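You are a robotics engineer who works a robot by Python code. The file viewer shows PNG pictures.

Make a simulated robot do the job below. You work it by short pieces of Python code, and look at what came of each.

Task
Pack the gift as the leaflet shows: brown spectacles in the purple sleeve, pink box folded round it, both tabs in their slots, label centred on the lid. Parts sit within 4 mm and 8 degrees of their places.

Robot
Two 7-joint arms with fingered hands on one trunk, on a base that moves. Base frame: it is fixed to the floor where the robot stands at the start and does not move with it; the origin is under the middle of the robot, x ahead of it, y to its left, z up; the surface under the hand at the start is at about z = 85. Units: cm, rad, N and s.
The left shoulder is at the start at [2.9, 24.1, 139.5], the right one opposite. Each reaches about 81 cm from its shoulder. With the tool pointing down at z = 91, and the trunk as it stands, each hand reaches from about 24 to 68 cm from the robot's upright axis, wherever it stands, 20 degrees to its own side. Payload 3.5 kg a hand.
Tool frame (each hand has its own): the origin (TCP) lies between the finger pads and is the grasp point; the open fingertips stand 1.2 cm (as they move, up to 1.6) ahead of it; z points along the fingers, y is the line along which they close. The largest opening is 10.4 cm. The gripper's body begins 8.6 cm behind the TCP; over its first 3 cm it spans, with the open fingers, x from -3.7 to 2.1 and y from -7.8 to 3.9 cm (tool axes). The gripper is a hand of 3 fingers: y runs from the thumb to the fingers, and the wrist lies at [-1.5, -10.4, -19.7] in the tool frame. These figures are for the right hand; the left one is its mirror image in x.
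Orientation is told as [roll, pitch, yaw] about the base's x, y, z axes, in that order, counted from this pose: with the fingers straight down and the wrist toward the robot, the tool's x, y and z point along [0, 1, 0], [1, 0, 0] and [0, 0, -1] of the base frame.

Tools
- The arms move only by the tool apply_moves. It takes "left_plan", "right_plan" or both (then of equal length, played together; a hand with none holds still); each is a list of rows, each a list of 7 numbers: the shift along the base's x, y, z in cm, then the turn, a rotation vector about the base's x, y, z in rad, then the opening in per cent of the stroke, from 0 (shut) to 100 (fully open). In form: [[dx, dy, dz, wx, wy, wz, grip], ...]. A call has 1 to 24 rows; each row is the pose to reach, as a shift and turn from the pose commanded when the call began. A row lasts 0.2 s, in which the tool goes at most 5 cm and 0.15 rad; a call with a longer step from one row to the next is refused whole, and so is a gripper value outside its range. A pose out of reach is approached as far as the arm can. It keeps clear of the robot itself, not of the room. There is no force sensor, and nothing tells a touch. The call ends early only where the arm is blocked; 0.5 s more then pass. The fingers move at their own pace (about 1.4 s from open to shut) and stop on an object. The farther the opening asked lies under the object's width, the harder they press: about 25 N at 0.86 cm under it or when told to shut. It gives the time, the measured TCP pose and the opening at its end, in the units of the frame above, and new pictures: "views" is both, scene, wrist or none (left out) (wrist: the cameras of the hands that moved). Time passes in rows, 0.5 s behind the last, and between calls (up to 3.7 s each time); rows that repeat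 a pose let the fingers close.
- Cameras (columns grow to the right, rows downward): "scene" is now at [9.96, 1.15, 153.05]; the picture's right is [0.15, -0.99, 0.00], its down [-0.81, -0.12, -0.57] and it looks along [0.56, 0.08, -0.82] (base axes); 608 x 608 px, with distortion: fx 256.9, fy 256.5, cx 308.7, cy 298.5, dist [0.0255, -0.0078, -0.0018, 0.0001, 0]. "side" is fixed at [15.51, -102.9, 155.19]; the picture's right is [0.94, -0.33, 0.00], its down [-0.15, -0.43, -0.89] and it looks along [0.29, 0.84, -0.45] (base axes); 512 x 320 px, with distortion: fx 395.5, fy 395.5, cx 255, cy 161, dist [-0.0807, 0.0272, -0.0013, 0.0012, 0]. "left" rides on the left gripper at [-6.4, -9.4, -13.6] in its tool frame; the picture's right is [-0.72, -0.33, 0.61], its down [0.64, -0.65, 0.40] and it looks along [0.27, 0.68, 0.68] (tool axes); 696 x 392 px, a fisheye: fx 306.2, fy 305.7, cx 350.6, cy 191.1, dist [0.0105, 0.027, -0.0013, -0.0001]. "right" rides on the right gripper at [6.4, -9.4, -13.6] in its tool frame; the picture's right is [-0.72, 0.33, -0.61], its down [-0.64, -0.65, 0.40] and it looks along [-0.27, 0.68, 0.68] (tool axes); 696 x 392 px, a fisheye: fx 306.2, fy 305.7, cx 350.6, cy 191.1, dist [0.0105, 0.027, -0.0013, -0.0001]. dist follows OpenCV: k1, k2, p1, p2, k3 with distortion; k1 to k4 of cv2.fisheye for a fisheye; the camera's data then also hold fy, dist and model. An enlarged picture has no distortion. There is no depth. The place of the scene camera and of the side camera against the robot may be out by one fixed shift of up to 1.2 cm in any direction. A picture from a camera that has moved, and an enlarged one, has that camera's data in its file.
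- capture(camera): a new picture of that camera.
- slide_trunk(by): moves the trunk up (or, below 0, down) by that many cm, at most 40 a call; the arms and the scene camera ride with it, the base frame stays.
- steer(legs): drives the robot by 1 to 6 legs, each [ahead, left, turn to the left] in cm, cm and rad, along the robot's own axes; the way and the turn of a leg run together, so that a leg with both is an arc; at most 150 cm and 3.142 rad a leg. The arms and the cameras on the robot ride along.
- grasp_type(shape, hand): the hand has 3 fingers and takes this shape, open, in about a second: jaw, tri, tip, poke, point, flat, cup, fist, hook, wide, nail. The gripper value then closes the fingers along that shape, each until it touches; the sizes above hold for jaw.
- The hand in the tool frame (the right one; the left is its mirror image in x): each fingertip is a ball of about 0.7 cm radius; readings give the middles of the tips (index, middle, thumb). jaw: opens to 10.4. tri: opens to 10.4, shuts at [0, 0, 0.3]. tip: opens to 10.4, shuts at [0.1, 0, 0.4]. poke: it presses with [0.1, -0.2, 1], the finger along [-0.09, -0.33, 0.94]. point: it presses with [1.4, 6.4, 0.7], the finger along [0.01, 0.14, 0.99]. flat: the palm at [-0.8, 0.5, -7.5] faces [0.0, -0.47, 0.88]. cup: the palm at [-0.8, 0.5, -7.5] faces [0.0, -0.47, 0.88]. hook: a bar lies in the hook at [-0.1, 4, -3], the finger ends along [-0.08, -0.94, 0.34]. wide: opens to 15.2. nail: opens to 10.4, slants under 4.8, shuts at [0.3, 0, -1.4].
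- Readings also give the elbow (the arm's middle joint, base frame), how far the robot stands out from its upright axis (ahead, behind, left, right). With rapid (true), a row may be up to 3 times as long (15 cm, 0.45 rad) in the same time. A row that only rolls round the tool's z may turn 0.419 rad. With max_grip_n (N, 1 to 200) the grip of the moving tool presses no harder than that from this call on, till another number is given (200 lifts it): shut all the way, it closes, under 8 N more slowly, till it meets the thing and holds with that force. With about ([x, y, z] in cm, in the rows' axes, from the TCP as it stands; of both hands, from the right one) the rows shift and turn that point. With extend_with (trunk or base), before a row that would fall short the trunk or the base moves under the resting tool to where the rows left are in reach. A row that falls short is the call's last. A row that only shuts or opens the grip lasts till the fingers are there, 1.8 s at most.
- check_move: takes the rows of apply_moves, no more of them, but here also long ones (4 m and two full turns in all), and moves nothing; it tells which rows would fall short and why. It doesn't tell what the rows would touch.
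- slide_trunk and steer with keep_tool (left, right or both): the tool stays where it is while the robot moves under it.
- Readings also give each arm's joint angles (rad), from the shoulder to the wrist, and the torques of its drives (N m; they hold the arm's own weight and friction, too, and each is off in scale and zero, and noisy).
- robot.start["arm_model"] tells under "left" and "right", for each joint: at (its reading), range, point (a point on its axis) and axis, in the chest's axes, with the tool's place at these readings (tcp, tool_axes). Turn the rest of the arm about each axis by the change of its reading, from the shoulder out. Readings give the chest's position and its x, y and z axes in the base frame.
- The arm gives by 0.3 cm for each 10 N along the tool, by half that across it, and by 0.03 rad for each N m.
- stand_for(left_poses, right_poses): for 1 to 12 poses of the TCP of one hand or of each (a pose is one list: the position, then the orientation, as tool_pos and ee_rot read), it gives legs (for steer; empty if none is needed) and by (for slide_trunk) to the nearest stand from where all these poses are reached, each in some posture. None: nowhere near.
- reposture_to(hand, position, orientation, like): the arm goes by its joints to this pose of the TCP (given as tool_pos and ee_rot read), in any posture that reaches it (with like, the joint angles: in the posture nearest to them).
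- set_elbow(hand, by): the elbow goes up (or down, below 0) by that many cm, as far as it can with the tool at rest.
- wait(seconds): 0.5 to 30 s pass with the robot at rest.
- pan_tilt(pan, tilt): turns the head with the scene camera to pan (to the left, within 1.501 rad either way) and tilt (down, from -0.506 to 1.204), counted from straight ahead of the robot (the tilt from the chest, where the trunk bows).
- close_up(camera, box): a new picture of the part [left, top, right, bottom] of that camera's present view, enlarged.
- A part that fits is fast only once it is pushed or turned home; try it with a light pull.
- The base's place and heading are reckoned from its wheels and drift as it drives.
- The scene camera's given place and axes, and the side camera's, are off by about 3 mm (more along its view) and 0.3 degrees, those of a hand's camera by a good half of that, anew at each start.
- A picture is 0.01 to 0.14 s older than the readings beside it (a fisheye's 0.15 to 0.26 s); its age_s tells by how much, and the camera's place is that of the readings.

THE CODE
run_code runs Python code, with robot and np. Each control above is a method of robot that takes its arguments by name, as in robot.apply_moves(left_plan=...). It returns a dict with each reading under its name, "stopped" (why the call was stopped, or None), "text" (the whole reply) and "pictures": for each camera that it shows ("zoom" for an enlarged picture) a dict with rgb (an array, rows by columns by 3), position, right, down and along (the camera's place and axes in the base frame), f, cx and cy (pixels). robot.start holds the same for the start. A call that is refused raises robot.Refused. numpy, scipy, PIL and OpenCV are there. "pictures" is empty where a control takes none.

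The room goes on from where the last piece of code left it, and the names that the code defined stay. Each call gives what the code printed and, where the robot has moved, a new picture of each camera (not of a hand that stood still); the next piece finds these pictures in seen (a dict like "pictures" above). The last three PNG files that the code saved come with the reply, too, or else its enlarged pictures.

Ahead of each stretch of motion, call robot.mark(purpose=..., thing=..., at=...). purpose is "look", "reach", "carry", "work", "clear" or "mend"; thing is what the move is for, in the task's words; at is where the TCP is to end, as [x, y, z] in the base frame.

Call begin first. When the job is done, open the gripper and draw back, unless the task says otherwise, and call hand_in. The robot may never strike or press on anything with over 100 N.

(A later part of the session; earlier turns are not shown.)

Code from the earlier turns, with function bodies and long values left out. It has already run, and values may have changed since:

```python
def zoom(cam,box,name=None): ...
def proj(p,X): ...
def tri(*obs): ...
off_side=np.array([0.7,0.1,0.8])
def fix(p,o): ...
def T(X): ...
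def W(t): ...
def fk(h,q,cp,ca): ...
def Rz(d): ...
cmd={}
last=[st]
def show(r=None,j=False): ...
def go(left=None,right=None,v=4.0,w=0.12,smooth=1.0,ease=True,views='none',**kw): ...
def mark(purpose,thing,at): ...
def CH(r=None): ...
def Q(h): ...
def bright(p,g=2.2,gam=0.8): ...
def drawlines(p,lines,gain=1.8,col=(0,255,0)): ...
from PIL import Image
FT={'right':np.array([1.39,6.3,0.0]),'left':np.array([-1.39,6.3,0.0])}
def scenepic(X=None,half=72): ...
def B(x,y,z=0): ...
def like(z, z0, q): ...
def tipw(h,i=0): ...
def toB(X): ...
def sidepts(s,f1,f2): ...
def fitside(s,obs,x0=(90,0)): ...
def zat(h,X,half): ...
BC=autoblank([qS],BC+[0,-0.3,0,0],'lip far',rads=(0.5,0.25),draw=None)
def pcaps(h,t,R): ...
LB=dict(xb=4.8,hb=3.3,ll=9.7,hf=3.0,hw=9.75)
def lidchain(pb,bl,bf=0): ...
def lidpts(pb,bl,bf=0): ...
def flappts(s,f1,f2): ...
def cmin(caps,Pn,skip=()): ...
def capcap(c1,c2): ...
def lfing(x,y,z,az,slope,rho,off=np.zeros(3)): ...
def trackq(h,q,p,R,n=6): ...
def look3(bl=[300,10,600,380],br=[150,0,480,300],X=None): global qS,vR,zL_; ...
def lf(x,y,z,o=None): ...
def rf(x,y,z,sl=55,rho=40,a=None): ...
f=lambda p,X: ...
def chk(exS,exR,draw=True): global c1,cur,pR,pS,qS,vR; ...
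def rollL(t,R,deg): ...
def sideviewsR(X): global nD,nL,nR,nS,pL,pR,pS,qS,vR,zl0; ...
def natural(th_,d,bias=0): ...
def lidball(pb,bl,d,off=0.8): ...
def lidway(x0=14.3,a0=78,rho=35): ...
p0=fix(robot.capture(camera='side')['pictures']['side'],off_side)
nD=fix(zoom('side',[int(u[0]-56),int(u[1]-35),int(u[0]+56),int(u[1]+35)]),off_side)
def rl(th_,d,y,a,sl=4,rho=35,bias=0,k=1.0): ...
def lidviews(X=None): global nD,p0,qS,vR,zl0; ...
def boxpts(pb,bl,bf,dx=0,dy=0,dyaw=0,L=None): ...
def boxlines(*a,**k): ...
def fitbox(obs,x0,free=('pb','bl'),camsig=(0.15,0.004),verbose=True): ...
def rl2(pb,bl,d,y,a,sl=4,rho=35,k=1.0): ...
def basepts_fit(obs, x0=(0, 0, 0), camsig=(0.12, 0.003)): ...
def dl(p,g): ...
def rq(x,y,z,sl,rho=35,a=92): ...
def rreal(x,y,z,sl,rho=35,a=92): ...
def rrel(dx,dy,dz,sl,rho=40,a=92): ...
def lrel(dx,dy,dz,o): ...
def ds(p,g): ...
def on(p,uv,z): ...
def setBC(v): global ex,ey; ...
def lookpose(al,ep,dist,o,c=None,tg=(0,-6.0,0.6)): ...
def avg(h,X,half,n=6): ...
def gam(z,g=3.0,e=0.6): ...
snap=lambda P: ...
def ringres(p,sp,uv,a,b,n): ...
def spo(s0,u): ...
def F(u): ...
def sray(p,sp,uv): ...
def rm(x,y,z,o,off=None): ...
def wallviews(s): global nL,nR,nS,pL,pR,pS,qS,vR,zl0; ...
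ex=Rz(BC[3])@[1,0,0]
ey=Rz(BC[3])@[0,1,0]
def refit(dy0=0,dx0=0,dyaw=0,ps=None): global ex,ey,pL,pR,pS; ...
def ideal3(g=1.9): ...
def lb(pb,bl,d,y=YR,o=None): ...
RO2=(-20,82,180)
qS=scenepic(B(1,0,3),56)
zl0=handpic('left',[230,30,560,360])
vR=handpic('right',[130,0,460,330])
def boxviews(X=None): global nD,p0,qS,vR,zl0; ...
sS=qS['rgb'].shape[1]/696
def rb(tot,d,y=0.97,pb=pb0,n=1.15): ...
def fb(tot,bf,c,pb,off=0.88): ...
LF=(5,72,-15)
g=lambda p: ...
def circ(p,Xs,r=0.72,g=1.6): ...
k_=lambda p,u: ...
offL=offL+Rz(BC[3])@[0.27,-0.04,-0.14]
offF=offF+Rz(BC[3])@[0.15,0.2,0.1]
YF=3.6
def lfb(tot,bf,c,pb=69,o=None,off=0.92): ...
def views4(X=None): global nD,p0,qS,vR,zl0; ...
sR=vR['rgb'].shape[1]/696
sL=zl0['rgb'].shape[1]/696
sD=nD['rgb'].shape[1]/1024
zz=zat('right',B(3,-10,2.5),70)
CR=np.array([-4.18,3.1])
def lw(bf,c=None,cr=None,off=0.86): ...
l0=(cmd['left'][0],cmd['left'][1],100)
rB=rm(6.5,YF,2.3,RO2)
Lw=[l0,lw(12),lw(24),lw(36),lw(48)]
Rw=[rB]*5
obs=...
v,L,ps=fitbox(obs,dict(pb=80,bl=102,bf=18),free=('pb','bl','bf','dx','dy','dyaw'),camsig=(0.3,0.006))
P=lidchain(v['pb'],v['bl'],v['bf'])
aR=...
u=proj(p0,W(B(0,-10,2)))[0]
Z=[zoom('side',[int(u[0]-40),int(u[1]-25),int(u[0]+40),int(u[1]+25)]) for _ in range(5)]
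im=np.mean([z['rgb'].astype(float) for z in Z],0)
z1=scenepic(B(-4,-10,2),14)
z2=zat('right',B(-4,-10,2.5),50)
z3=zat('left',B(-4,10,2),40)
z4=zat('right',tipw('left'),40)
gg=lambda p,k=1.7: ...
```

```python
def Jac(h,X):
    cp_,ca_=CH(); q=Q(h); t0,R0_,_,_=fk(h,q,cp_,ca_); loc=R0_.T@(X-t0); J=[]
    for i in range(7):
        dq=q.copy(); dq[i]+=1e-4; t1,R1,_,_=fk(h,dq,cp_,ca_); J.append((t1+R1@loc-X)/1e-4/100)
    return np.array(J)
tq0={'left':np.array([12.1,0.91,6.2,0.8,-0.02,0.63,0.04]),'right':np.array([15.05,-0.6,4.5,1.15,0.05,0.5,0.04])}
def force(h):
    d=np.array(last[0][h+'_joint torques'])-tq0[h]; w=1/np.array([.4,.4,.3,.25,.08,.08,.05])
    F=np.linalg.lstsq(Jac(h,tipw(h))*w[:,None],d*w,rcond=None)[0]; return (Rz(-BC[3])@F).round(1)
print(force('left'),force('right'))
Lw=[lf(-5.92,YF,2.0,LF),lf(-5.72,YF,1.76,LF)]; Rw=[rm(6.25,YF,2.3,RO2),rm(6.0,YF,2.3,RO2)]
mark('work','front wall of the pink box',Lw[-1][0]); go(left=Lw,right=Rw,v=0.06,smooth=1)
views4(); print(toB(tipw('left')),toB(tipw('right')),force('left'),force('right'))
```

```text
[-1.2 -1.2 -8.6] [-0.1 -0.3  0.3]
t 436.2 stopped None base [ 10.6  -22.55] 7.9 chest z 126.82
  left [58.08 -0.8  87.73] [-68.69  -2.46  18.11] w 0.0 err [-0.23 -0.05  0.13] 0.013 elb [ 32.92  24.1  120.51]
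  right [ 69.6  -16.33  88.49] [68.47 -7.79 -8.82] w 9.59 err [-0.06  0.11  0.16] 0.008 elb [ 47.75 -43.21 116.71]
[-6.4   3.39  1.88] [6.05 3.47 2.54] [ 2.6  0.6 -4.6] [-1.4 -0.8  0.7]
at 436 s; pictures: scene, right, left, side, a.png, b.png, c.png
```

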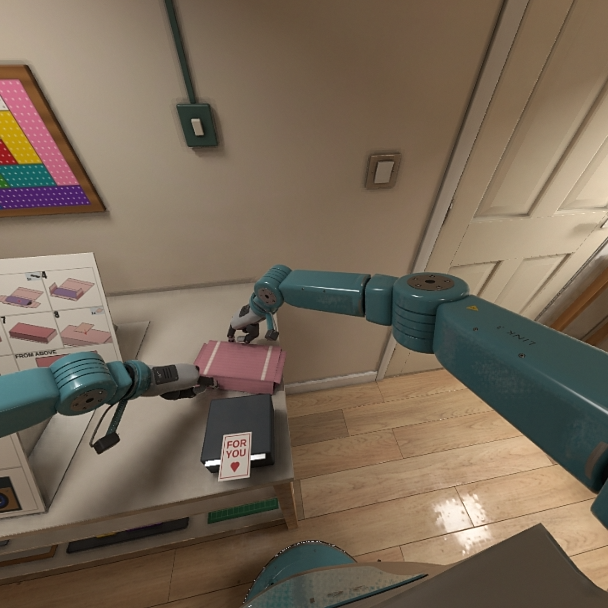

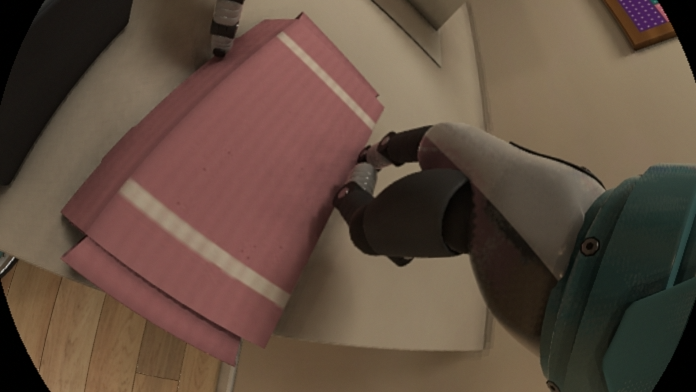

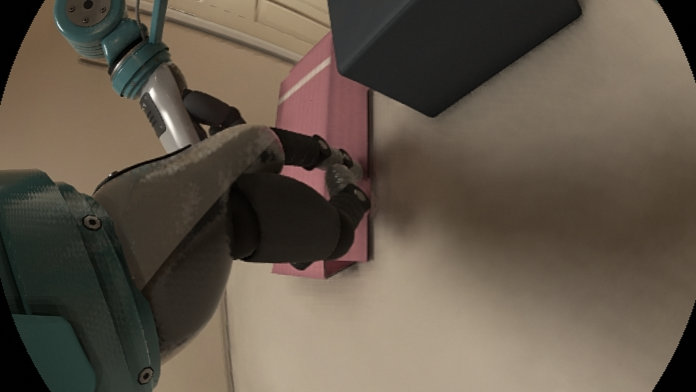

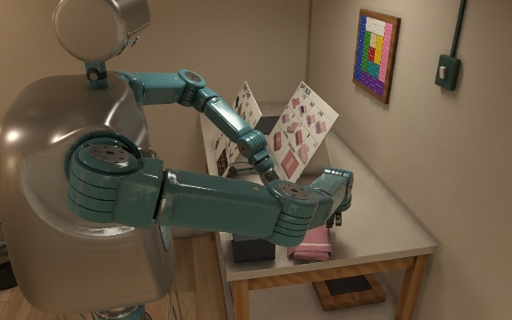

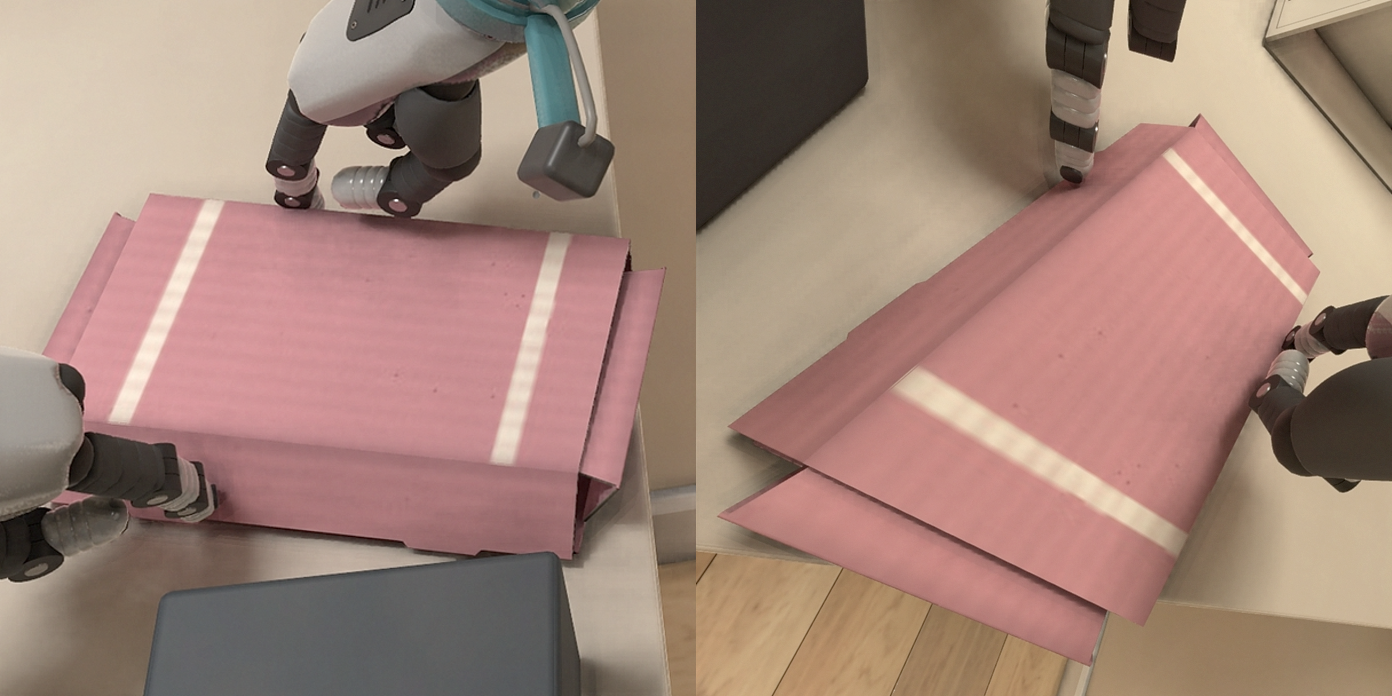

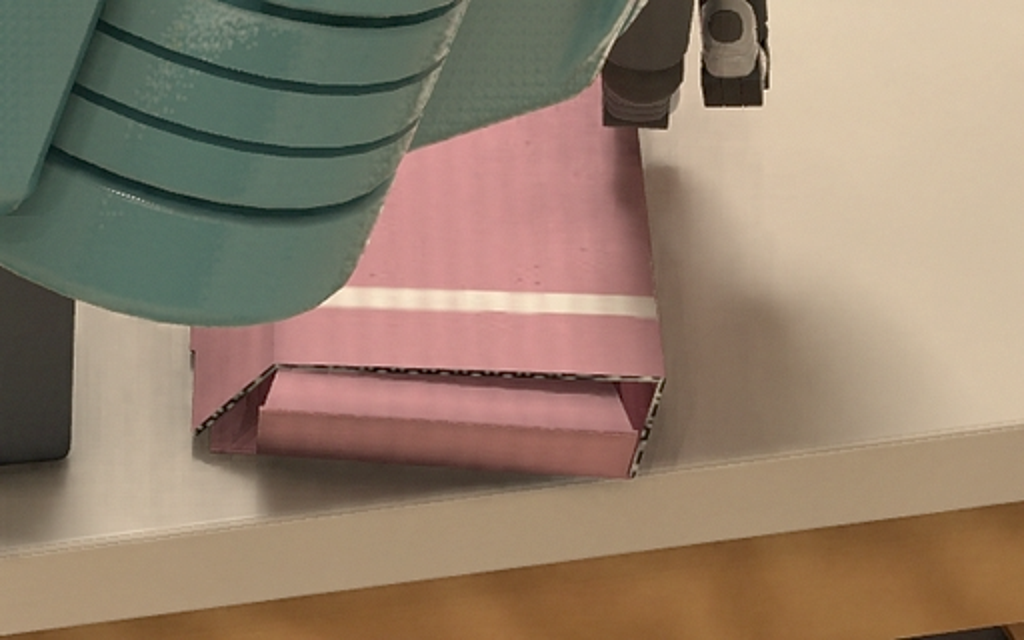

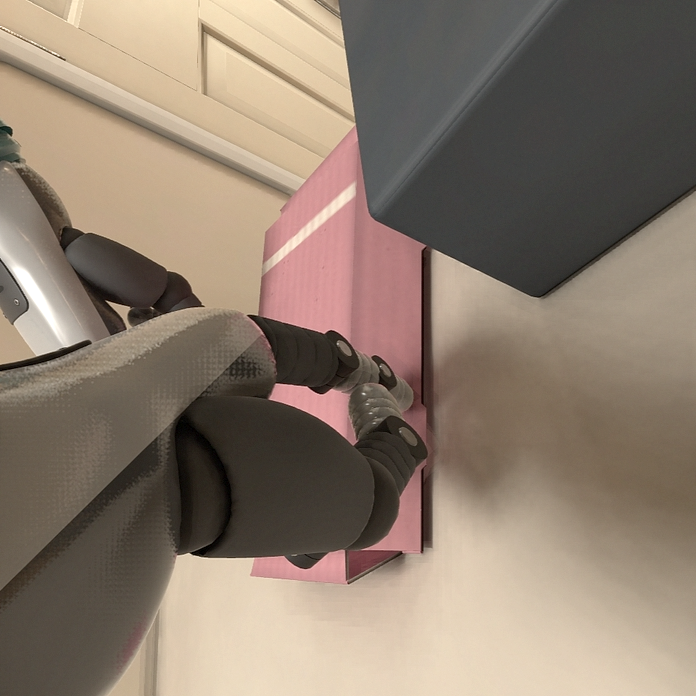

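```python
LB['hb']=3.2
obs=[(qS,{'lL':(149,193),'lR':(629,239),'fR':(578,476),'eR':(572,557)},sS),(vR,{'lR':(449,626),'lL':(623,270),'eL':(445,123),'eR':(32,426),'fR':(107,465)},sR),(nD,{'bR':(633,477),'lR':(663,378),'eR':(195,434),'lipR':(211,452),'fR':(275,366)},sD),(zl0,{'eL':(422,552)},sL)]
v,L,ps=fitbox(obs,dict(pb=80,bl=102,bf=48),free=('pb','bl','bf','dx','dy','dyaw'),camsig=(0.3,0.006))
P=lidchain(v['pb'],v['bl'],v['bf']); print(P)
def balls(ps,half=36):
    XL=tipw('left'); za=like(scenepic(XL,14),qS,ps[0]); zb=like(zat('right',XL,half),vR,ps[1]); zc=like(zat('left',XL,half),zl0,ps[3])
    Image.fromarray(np.hstack([circ(za,[XL]),circ(zb,[XL])])).save('a.png'); Image.fromarray(circ(zc,[XL],g=1.9)).save('b.png'); return za,zb,zc
za,zb,zc=balls(ps)
u=proj(p0,W(B(-4,-10,1.5)))[0]; Z=[zoom('side',[int(u[0]-40),int(u[1]-25),int(u[0]+40),int(u[1]+25)]) for _ in range(5)]
im=np.mean([z['rgb'].astype(float) for z in Z],0)[60:260,130:450]; Image.fromarray(np.clip(255*(im/255*1.8)**0.8,0,255).astype(np.uint8)).resize((1280,800),Image.BICUBIC).save('c.png')
```

```text
{'pb': 81.17, 'bl': 101.46, 'bf': 46.23, 'dx': 0.11, 'dy': 0.11, 'dyaw': -0.27} res cm [-0.03  0.03  0.05  0.05 -0.01 -0.11 -0.01  0.03 -0.07 -0.01 -0.   -0.03  0.05 -0.   -0.03  0.08  0.04 -0.06 -0.01 -0.02 -0.01  0.03 -0.02 -0.01
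  0.03 -0.08  0.01  0.07  0.    0.  ]
[[ 4.8  -0.09]
 [ 5.29  3.07]
 [-4.35  2.63]
 [-6.32  0.37]]
at 436 s; pictures: a.png, b.png, c.png
```

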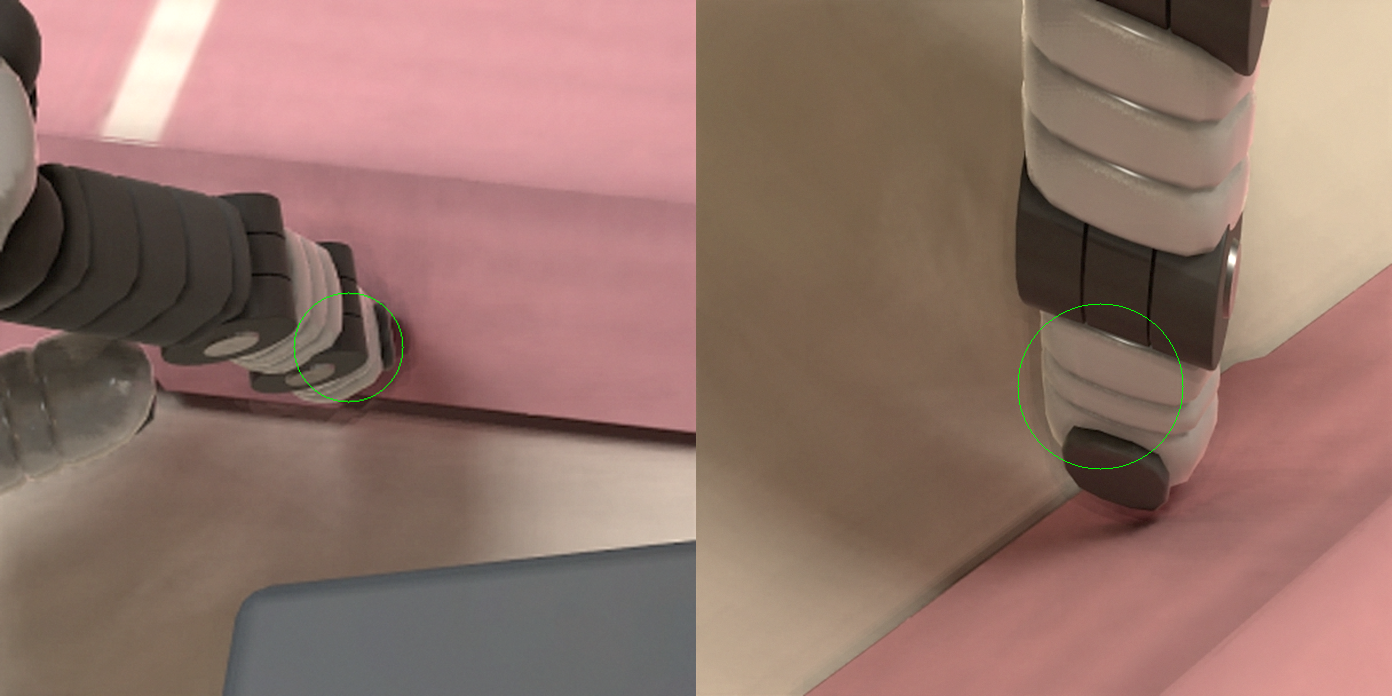

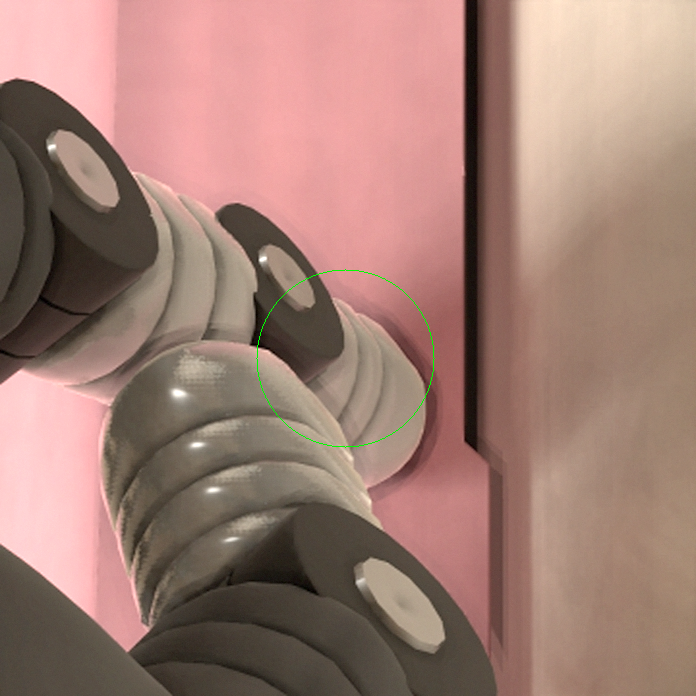

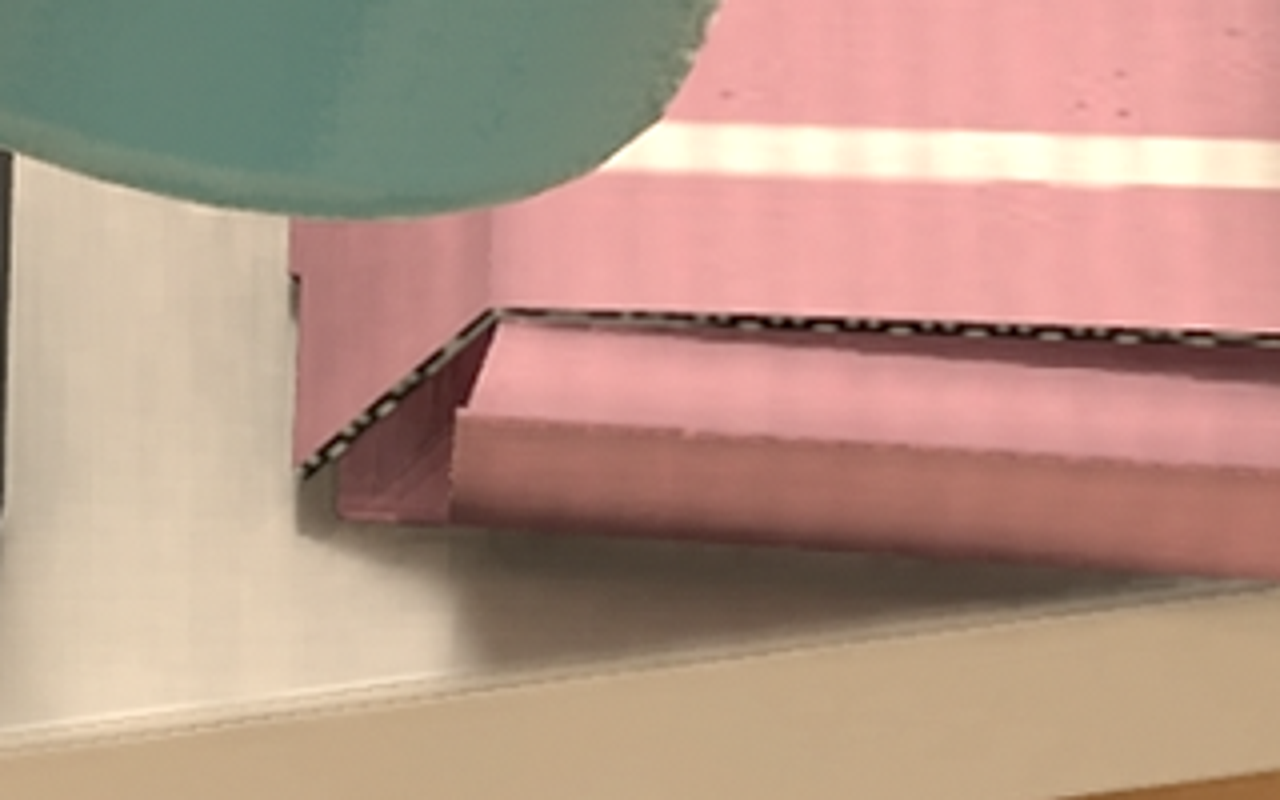

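```python
setBC(v)
XL,e=tri(k_(za,(336,348)),k_(zb,(434,412)),k_(zc,(338,400))); XL=T(XL); b=toB(XL); print(b,e)
a=np.radians(v['pb']+v['bl']+v['bf']); bb=b[[0,2]]-P[2]; print('c',bb@[np.cos(a),np.sin(a)],'n',bb@[np.sin(a),-np.cos(a)],'cmd',toB(cmd['left'][0]+cmd['left'][1]@FT['left']-offL),'meas',toB(tipw('left')))
print('right cmd',toB(cmd['right'][0]+cmd['right'][1]@FT['right']-offF),'meas',toB(tipw('right'))); show(j=True)
```

```text
BC [ 64.1  -11.68  84.96 -16.15]
[-6.34  3.51  1.68] [0.11 0.05 0.1 ]
c 2.0240556505049807 n 0.873698809863887 cmd [-5.84  3.47  1.76] meas [-6.52  3.25  1.88]
right cmd [5.88 3.52 2.3 ] meas [5.93 3.39 2.54]
t 436.2 stopped None base [ 10.6  -22.55] 7.9 chest z 126.82
  left [58.08 -0.8  87.73] [-68.69  -2.46  18.11] w 0.0 err [-0.23 -0.05  0.13] 0.013 elb [ 32.92  24.1  120.51]
     q [ 1.42  0.76 -1.9   1.71  1.16 -0.46 -0.29] tq [11.69  0.85  4.97 -0.31 -0.33  0.1   0.05] tips [[-1.67, 5.8, 0.13], [1.07, -0.63, -5.8], [-1.65, 3.2, -2.64]]
  right [ 69.6  -16.33  88.49] [68.47 -7.79 -8.82] w 9.59 err [-0.06  0.11  0.16] 0.008 elb [ 47.75 -43.21 116.71]
     q [ 1.32  0.16 -1.59  0.95  1.33 -0.8  -0.29] tq [14.08 -1.51  4.67  1.43  0.22  0.34 -0.02] tips [[1.25, 6.32, -0.06], [-1.04, -0.73, -5.68], [1.69, 3.15, -2.64]]
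at 436 s; pictures: none, as the robot has not moved
```

```python
Lw=[lf(-5.15,3.5,1.9,LF)]; Rw=[rm(5.65,3.52,2.3,RO2)]
mark('work','front wall of the pink box',Lw[-1][0]); go(left=Lw,right=Rw,v=0.08,smooth=0)
def look5():
    views4(); u=proj(p0,W(B(-1,-10,1.5)))[0]; global nZ
    Z=[fix(zoom('side',[int(u[0]-40),int(u[1]-25),int(u[0]+40),int(u[1]+25)]),off_side) for _ in range(4)]; nZ=Z[0]
    im=np.mean([z['rgb'].astype(float) for z in Z],0); Image.fromarray(np.clip(255*(im/255*1.7)**0.85,0,255).astype(np.uint8)).resize((1280,800),Image.BICUBIC).save('b.png')
    print(toB(tipw('left')),toB(tipw('right')),force('left'),force('right'),last[0]['left_fingertips'][0],last[0]['right_fingertips'][0])
look5()
```

```text
t 438.9 stopped None base [ 10.6  -22.55] 7.9 chest z 126.82
  left [58.37 -0.78 87.58] [-69.32  -3.09  17.7 ] w 9.59 err [-0.62  0.13 -0.16] 0.018 elb [ 33.53  23.76 120.47]
  right [ 69.73 -16.5   88.48] [67.56 -7.73 -9.05] w 9.59 err [ 0.28 -0.12  0.15] 0.023 elb [ 47.72 -43.53 116.86]
[-5.89  3.15  1.76] [6.08 3.1  2.6 ] [3.  1.9 3.7] [-6.5 -1.4 -1.2] [-1.41, 6.2, 0.1] [1.34, 6.12, -0.12]
at 439 s; pictures: scene, left, side, a.png, c.png, b.png
```

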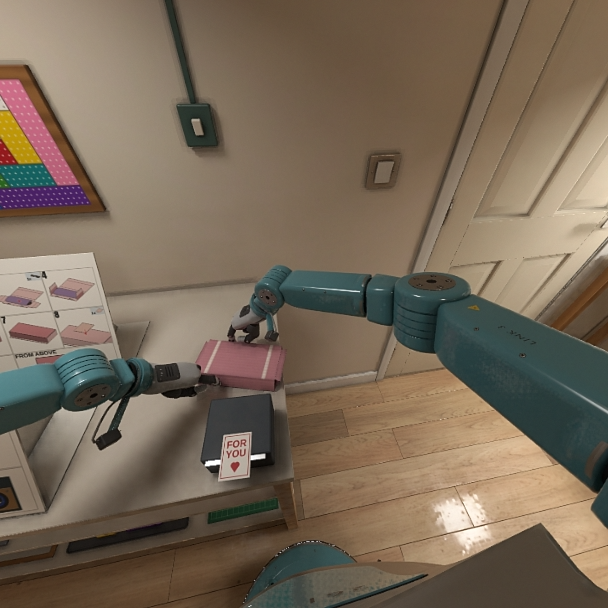

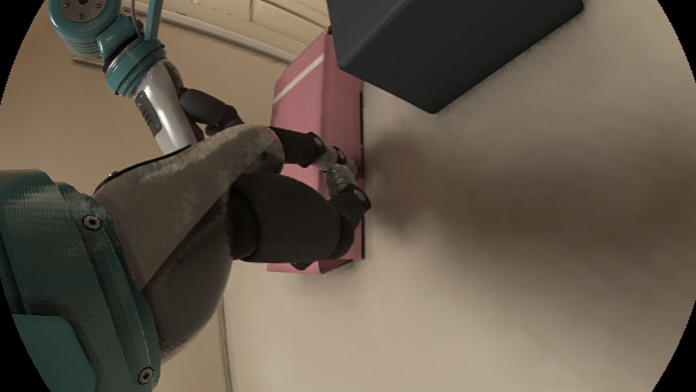

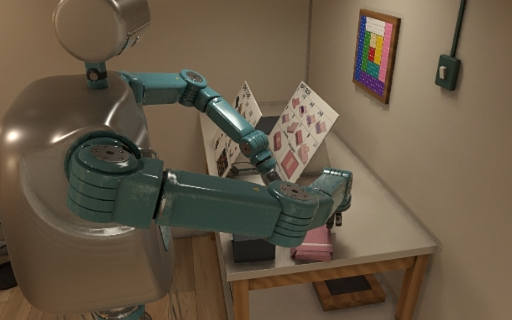

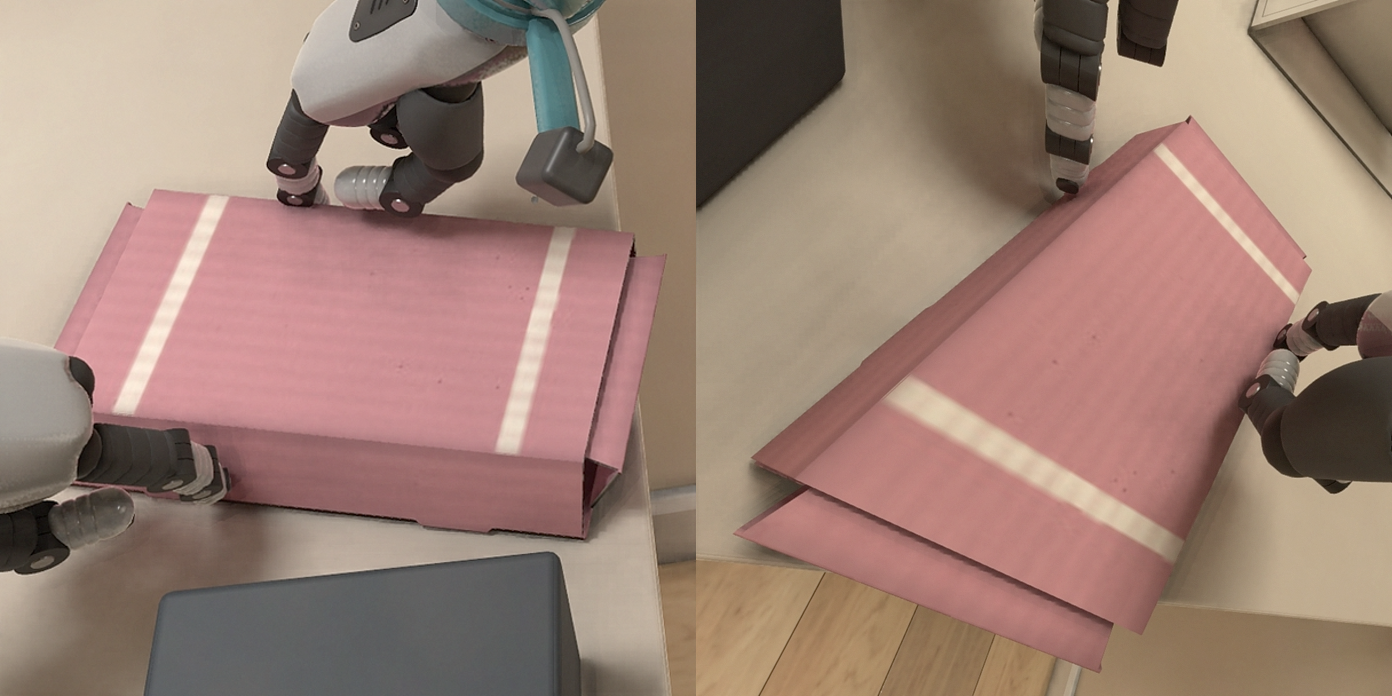

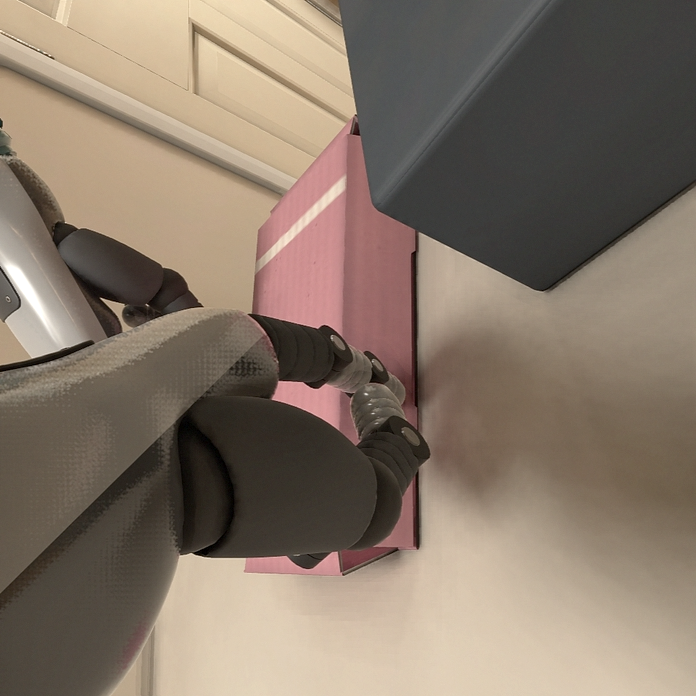

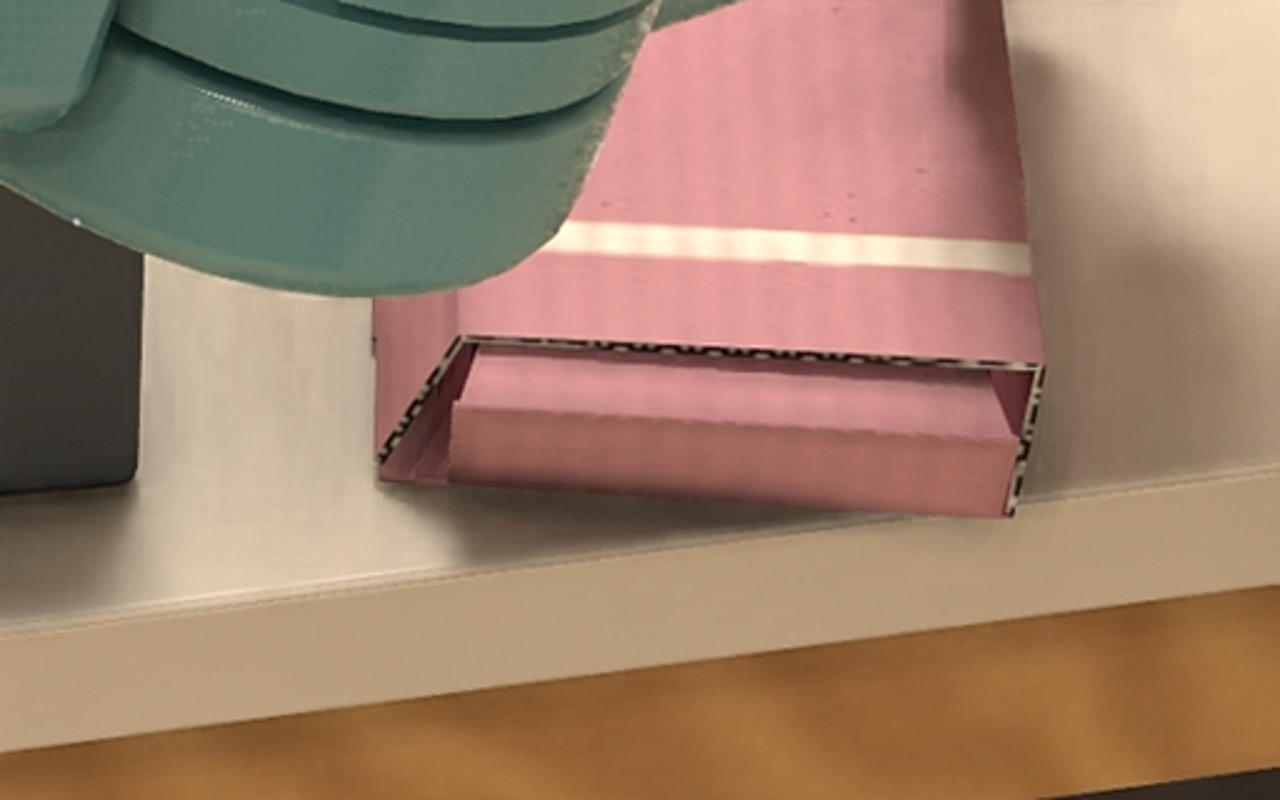

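```python
sZ=512/1280
obs=[(qS,{'lL':(154,189),'lR':(634,233),'fR':(586,461),'eR':(583,535),'lipR':(588,538)},sS),(vR,{'lR':(447,634),'lL':(614,268),'eR':(55,459),'fR':(105,484)},sR),(nZ,{'bR':(1011,516),'lR':(1043,365),'eR':(381,461),'lipR':(380,479),'fR':(463,338)},sZ)]
v,L,ps=fitbox(obs,dict(pb=85,bl=96,bf=62),free=('pb','bl','bf','dx','dy','dyaw'),camsig=(0.3,0.006))
P=lidchain(v['pb'],v['bl'],v['bf']); print(P); setBC(v)
def savg(X,half,n=4):
    Z=[scenepic(X,half) for _ in range(n)]; z=dict(Z[0]); z['raw']=np.mean([q['rgb'].astype(float) for q in Z],0); z['rgb']=z['raw'].astype(np.uint8); return z
G=lambda z,g=1.8,e=0.75:np.array(Image.fromarray(gam(z,g,e)).resize((696,696),Image.BICUBIC))
z1=savg(B(-5.8,-6.5,0.3),12); z2=avg('left',B(-5.8,7.5,0.3),36); z3=avg('left',B(-5.8,-3.5,0.3),30); z4=avg('right',B(-5.8,-6.5,0.3),50)
Image.fromarray(np.hstack([G(z1),G(z2)])).save('a.png'); Image.fromarray(np.hstack([G(z3),G(z4)])).save('b.png')
```

```text
{'pb': 84.66, 'bl': 96.12, 'bf': 61.87, 'dx': 0.44, 'dy': -0.16, 'dyaw': 0.5} res cm [-0.02  0.04  0.07  0.01 -0.01 -0.03  0.05 -0.02 -0.08 -0.01 -0.01 -0.    0.01  0.01  0.01  0.05 -0.01 -0.05 -0.01 -0.03  0.03  0.04 -0.07 -0.03
  0.02 -0.03  0.03  0.05]
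[[ 4.8  -0.09]
 [ 5.1   3.1 ]
 [-4.55  2.96]
 [-5.93  0.3 ]]
BC [ 64.47 -11.95  84.96 -15.65]
at 439 s; pictures: a.png, b.png
```

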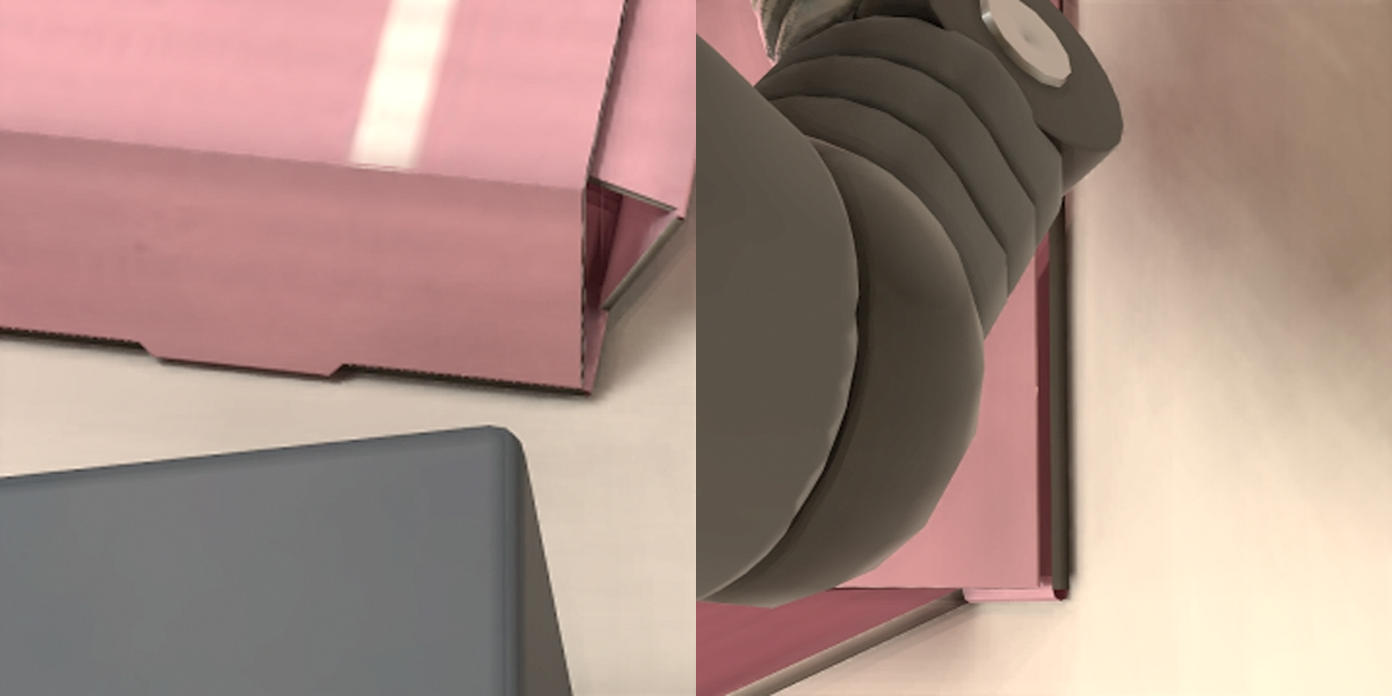

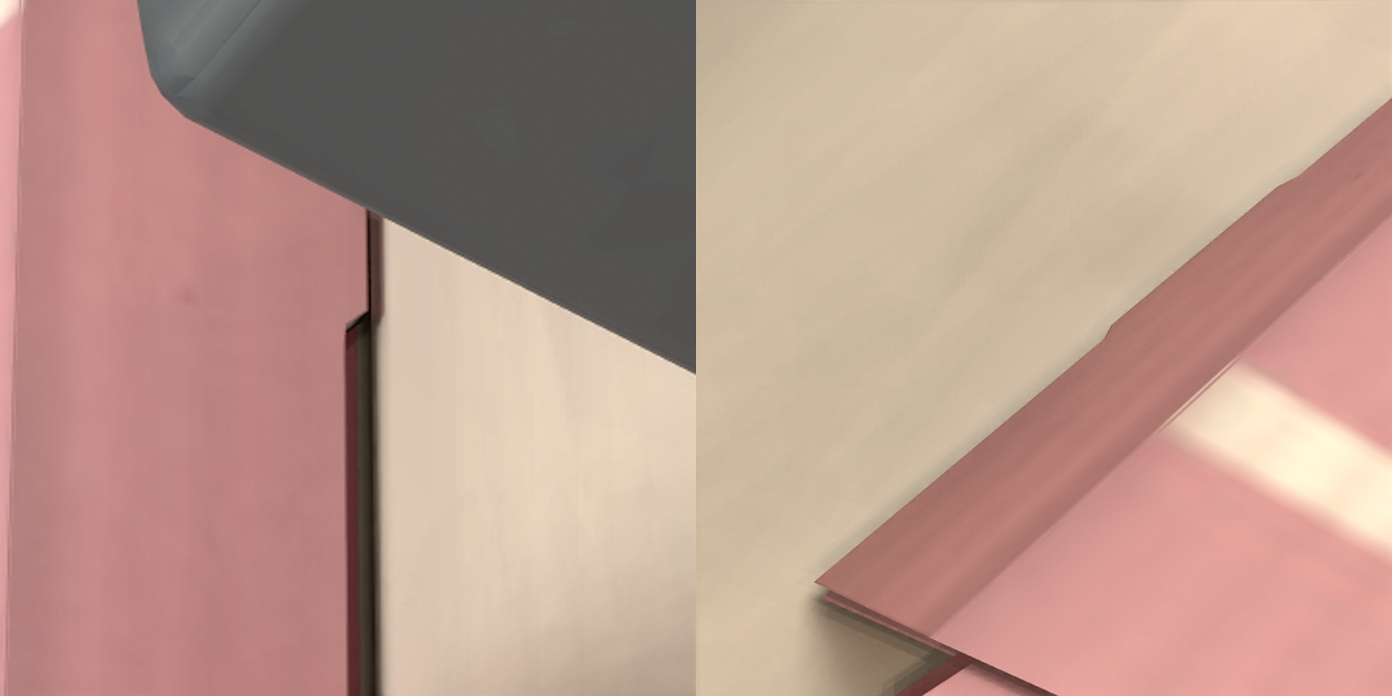

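```python
def dmv(h,dx,dz,dy=0): p,R=cmd[h]; return (p+dx*ex+dy*ey+[0,0,dz],R,100)
Lw=[dmv('left',0.08,0.27),dmv('left',0.3,0.2),dmv('left',0.52,-0.05)]; Rw=[dmv('right',0,0),dmv('right',-0.05,0),dmv('right',-0.12,0)]
mark('work','front wall of the pink box',Lw[-1][0]); go(left=Lw,right=Rw,v=0.1,smooth=0.5)
look5()
```

```text
t 441.7 stopped None base [ 10.6  -22.55] 7.9 chest z 126.82
  left [59.1  -0.72 87.7 ] [-68.92  -3.15  17.88] w 9.59 err [-0.39  0.33  0.01] 0.011 elb [ 33.33  23.56 120.25]
  right [ 69.49 -16.33  88.31] [68.01 -7.68 -8.88] w 9.59 err [ 0.16  0.01 -0.02] 0.016 elb [ 47.72 -43.53 116.86]
[-5.57  3.64  1.87] [5.34 3.38 2.33] [1.6 1.7 1.9] [-3.5 -0.9 -0.9] [-1.41, 6.2, 0.1] [1.37, 6.21, -0.02]
at 442 s; pictures: scene, left, side, a.png, c.png, b.png
```

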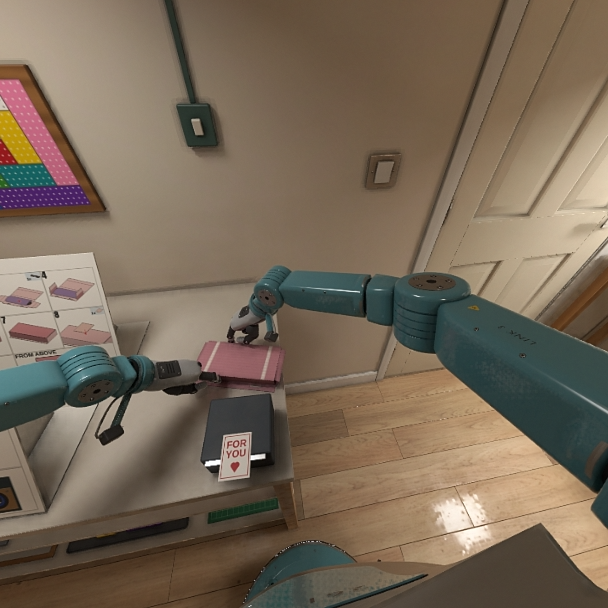

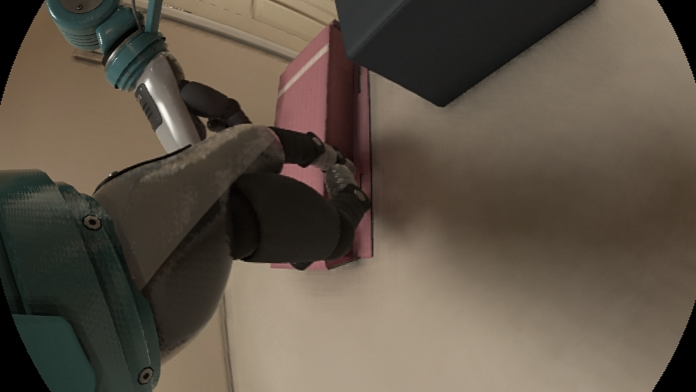

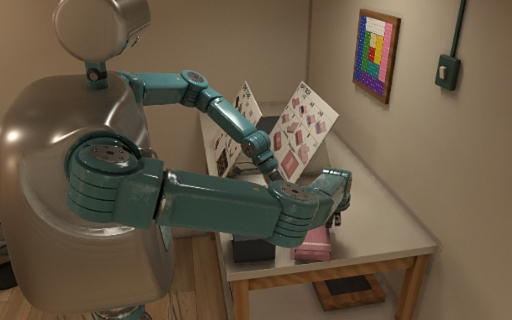

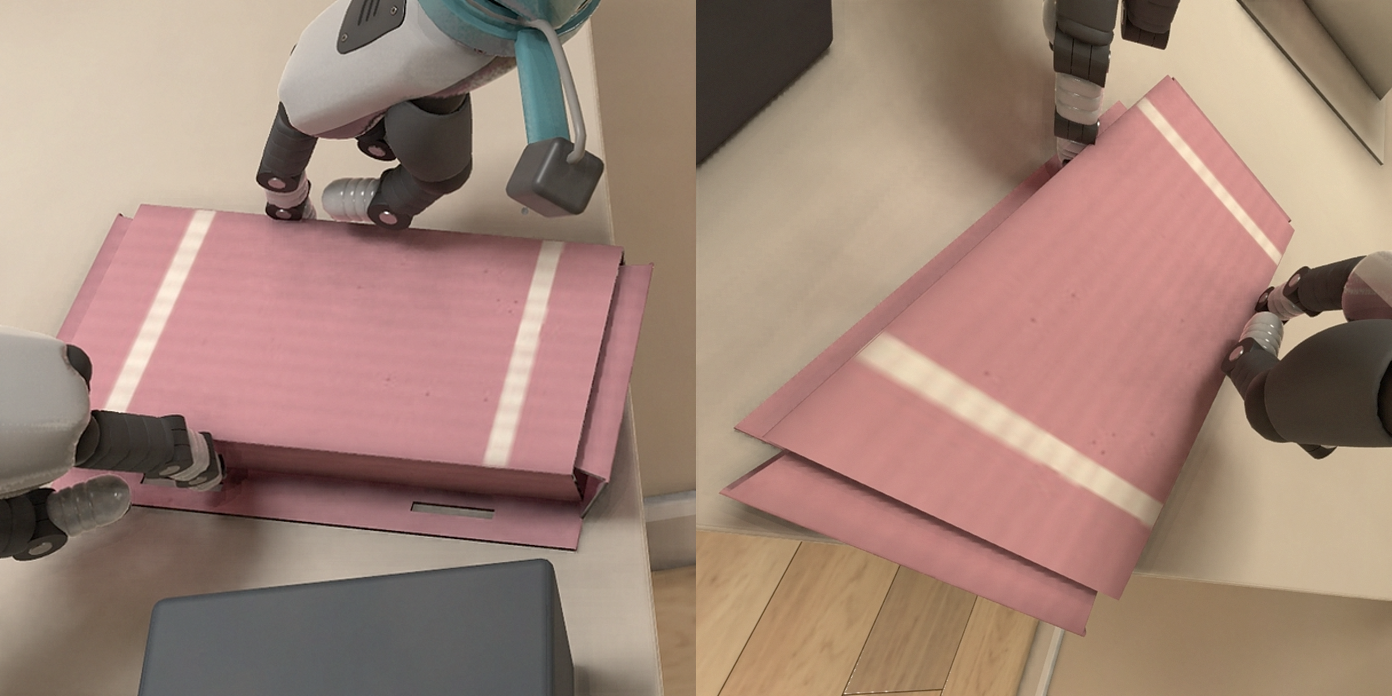

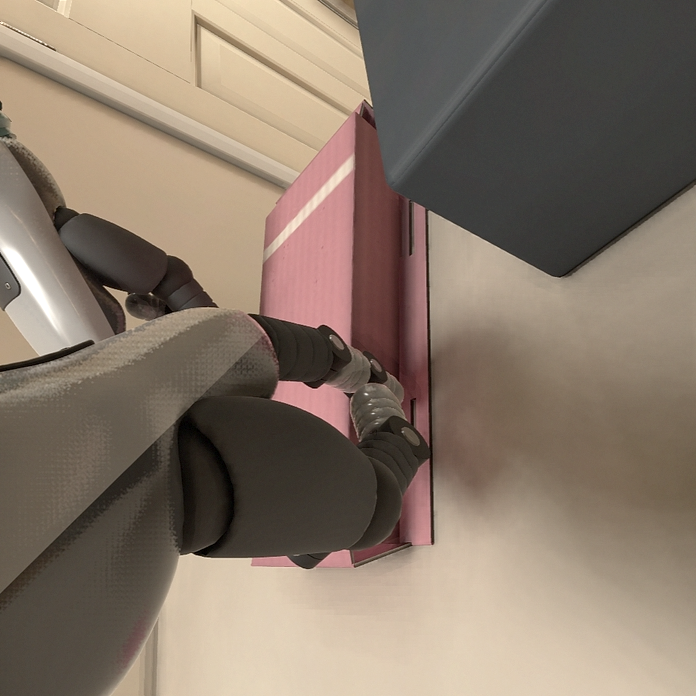

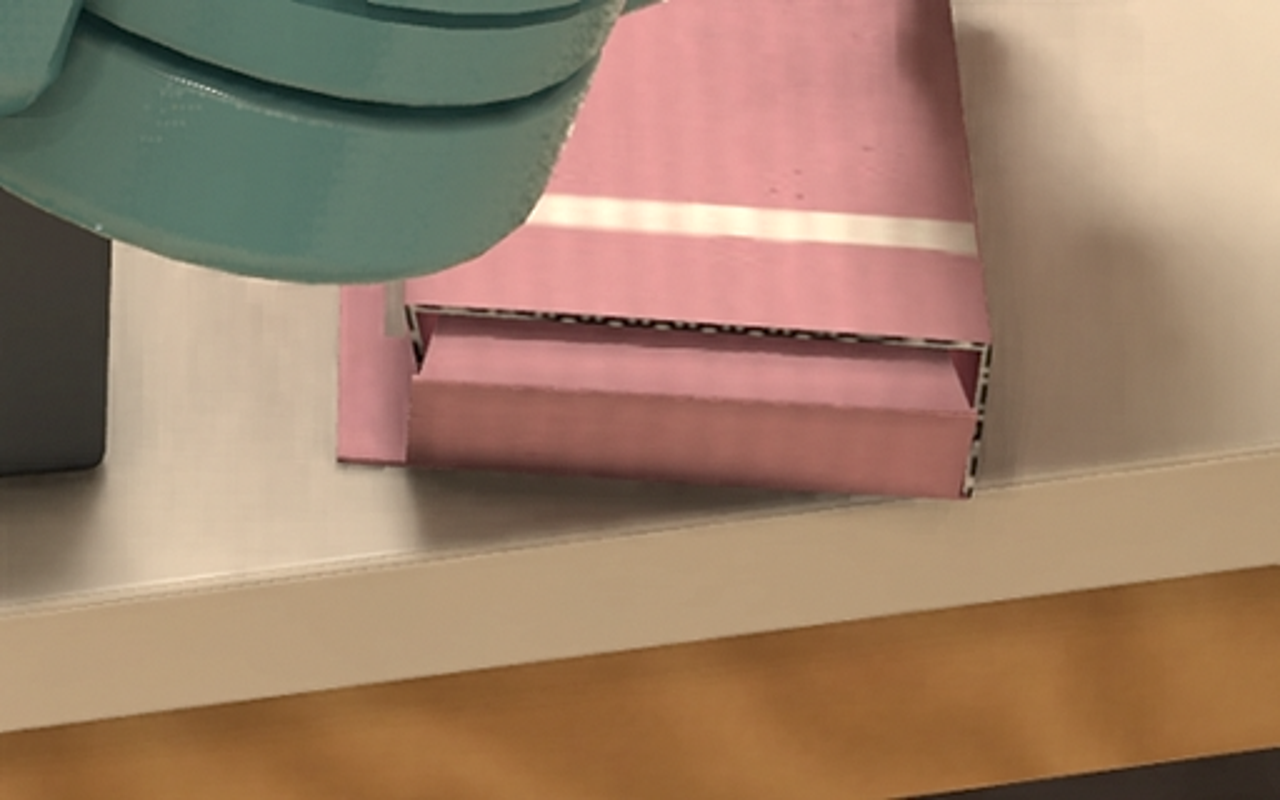

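```python
z1=savg(B(-5,-7.5,1),12); z2=avg('left',B(-5,8.5,1),40); z3=avg('left',B(-5,-3.5,0.8),36); z4=avg('right',B(-5,-9.5,1.5),50)
Image.fromarray(np.hstack([G(z1,2.2),G(z2,2.4)])).save('a.png'); Image.fromarray(np.hstack([G(z3,2.4),G(z4)])).save('b.png')
obs=[(qS,{'lL':(140,205),'lR':(623,247),'fR':(574,475),'eR':(581,500),'lipR':(577,549)},sS),(vR,{'lR':(423,600),'lL':(598,228),'fR':(68,441),'lipR':(38,428)},sR),(nZ,{'bR':(968,496),'lR':(989,343),'lipR':(338,461),'fR':(409,306)},sZ),(zl0,{'lipL':(432,544),'fR':(357,111)},sL)]
v,L,ps=fitbox(obs,dict(pb=88,bl=92,bf=105),free=('pb','bl','bf','dx','dy','dyaw'),camsig=(0.3,0.006))
P=lidchain(v['pb'],v['bl'],v['bf']); print(P); setBC(v); print(toB(tipw('left')),toB(tipw('right')))
Image.fromarray(np.hstack([np.array(Image.fromarray(drawlines(like(z,z0,q),boxlines(v['pb'],v['bl'],v['bf']),2.2)).resize((696,696),Image.BICUBIC)) for z,z0,q in((z1,qS,ps[0]),(z2,zl0,ps[3]))])).save('c.png')
```

```text
{'pb': 88.65, 'bl': 90.71, 'bf': 101.88, 'dx': -0.16, 'dy': 0.07, 'dyaw': 0.15} res cm [-0.03  0.02  0.03  0.04 -0.04 -0.06  0.1   0.02 -0.06 -0.02 -0.01  0.04 -0.01 -0.   -0.01  0.    0.02 -0.02 -0.   -0.03 -0.01  0.05  0.01 -0.06
  0.01  0.04  0.02  0.   -0.01  0.  ]
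[[ 4.8  -0.09]
 [ 4.88  3.11]
 [-4.77  3.22]
 [-4.19  0.27]]
BC [ 64.33 -11.84  84.96 -15.5 ]
[-5.39  3.59  1.87] [5.51 3.29 2.33]
at 442 s; pictures: a.png, b.png, c.png
```

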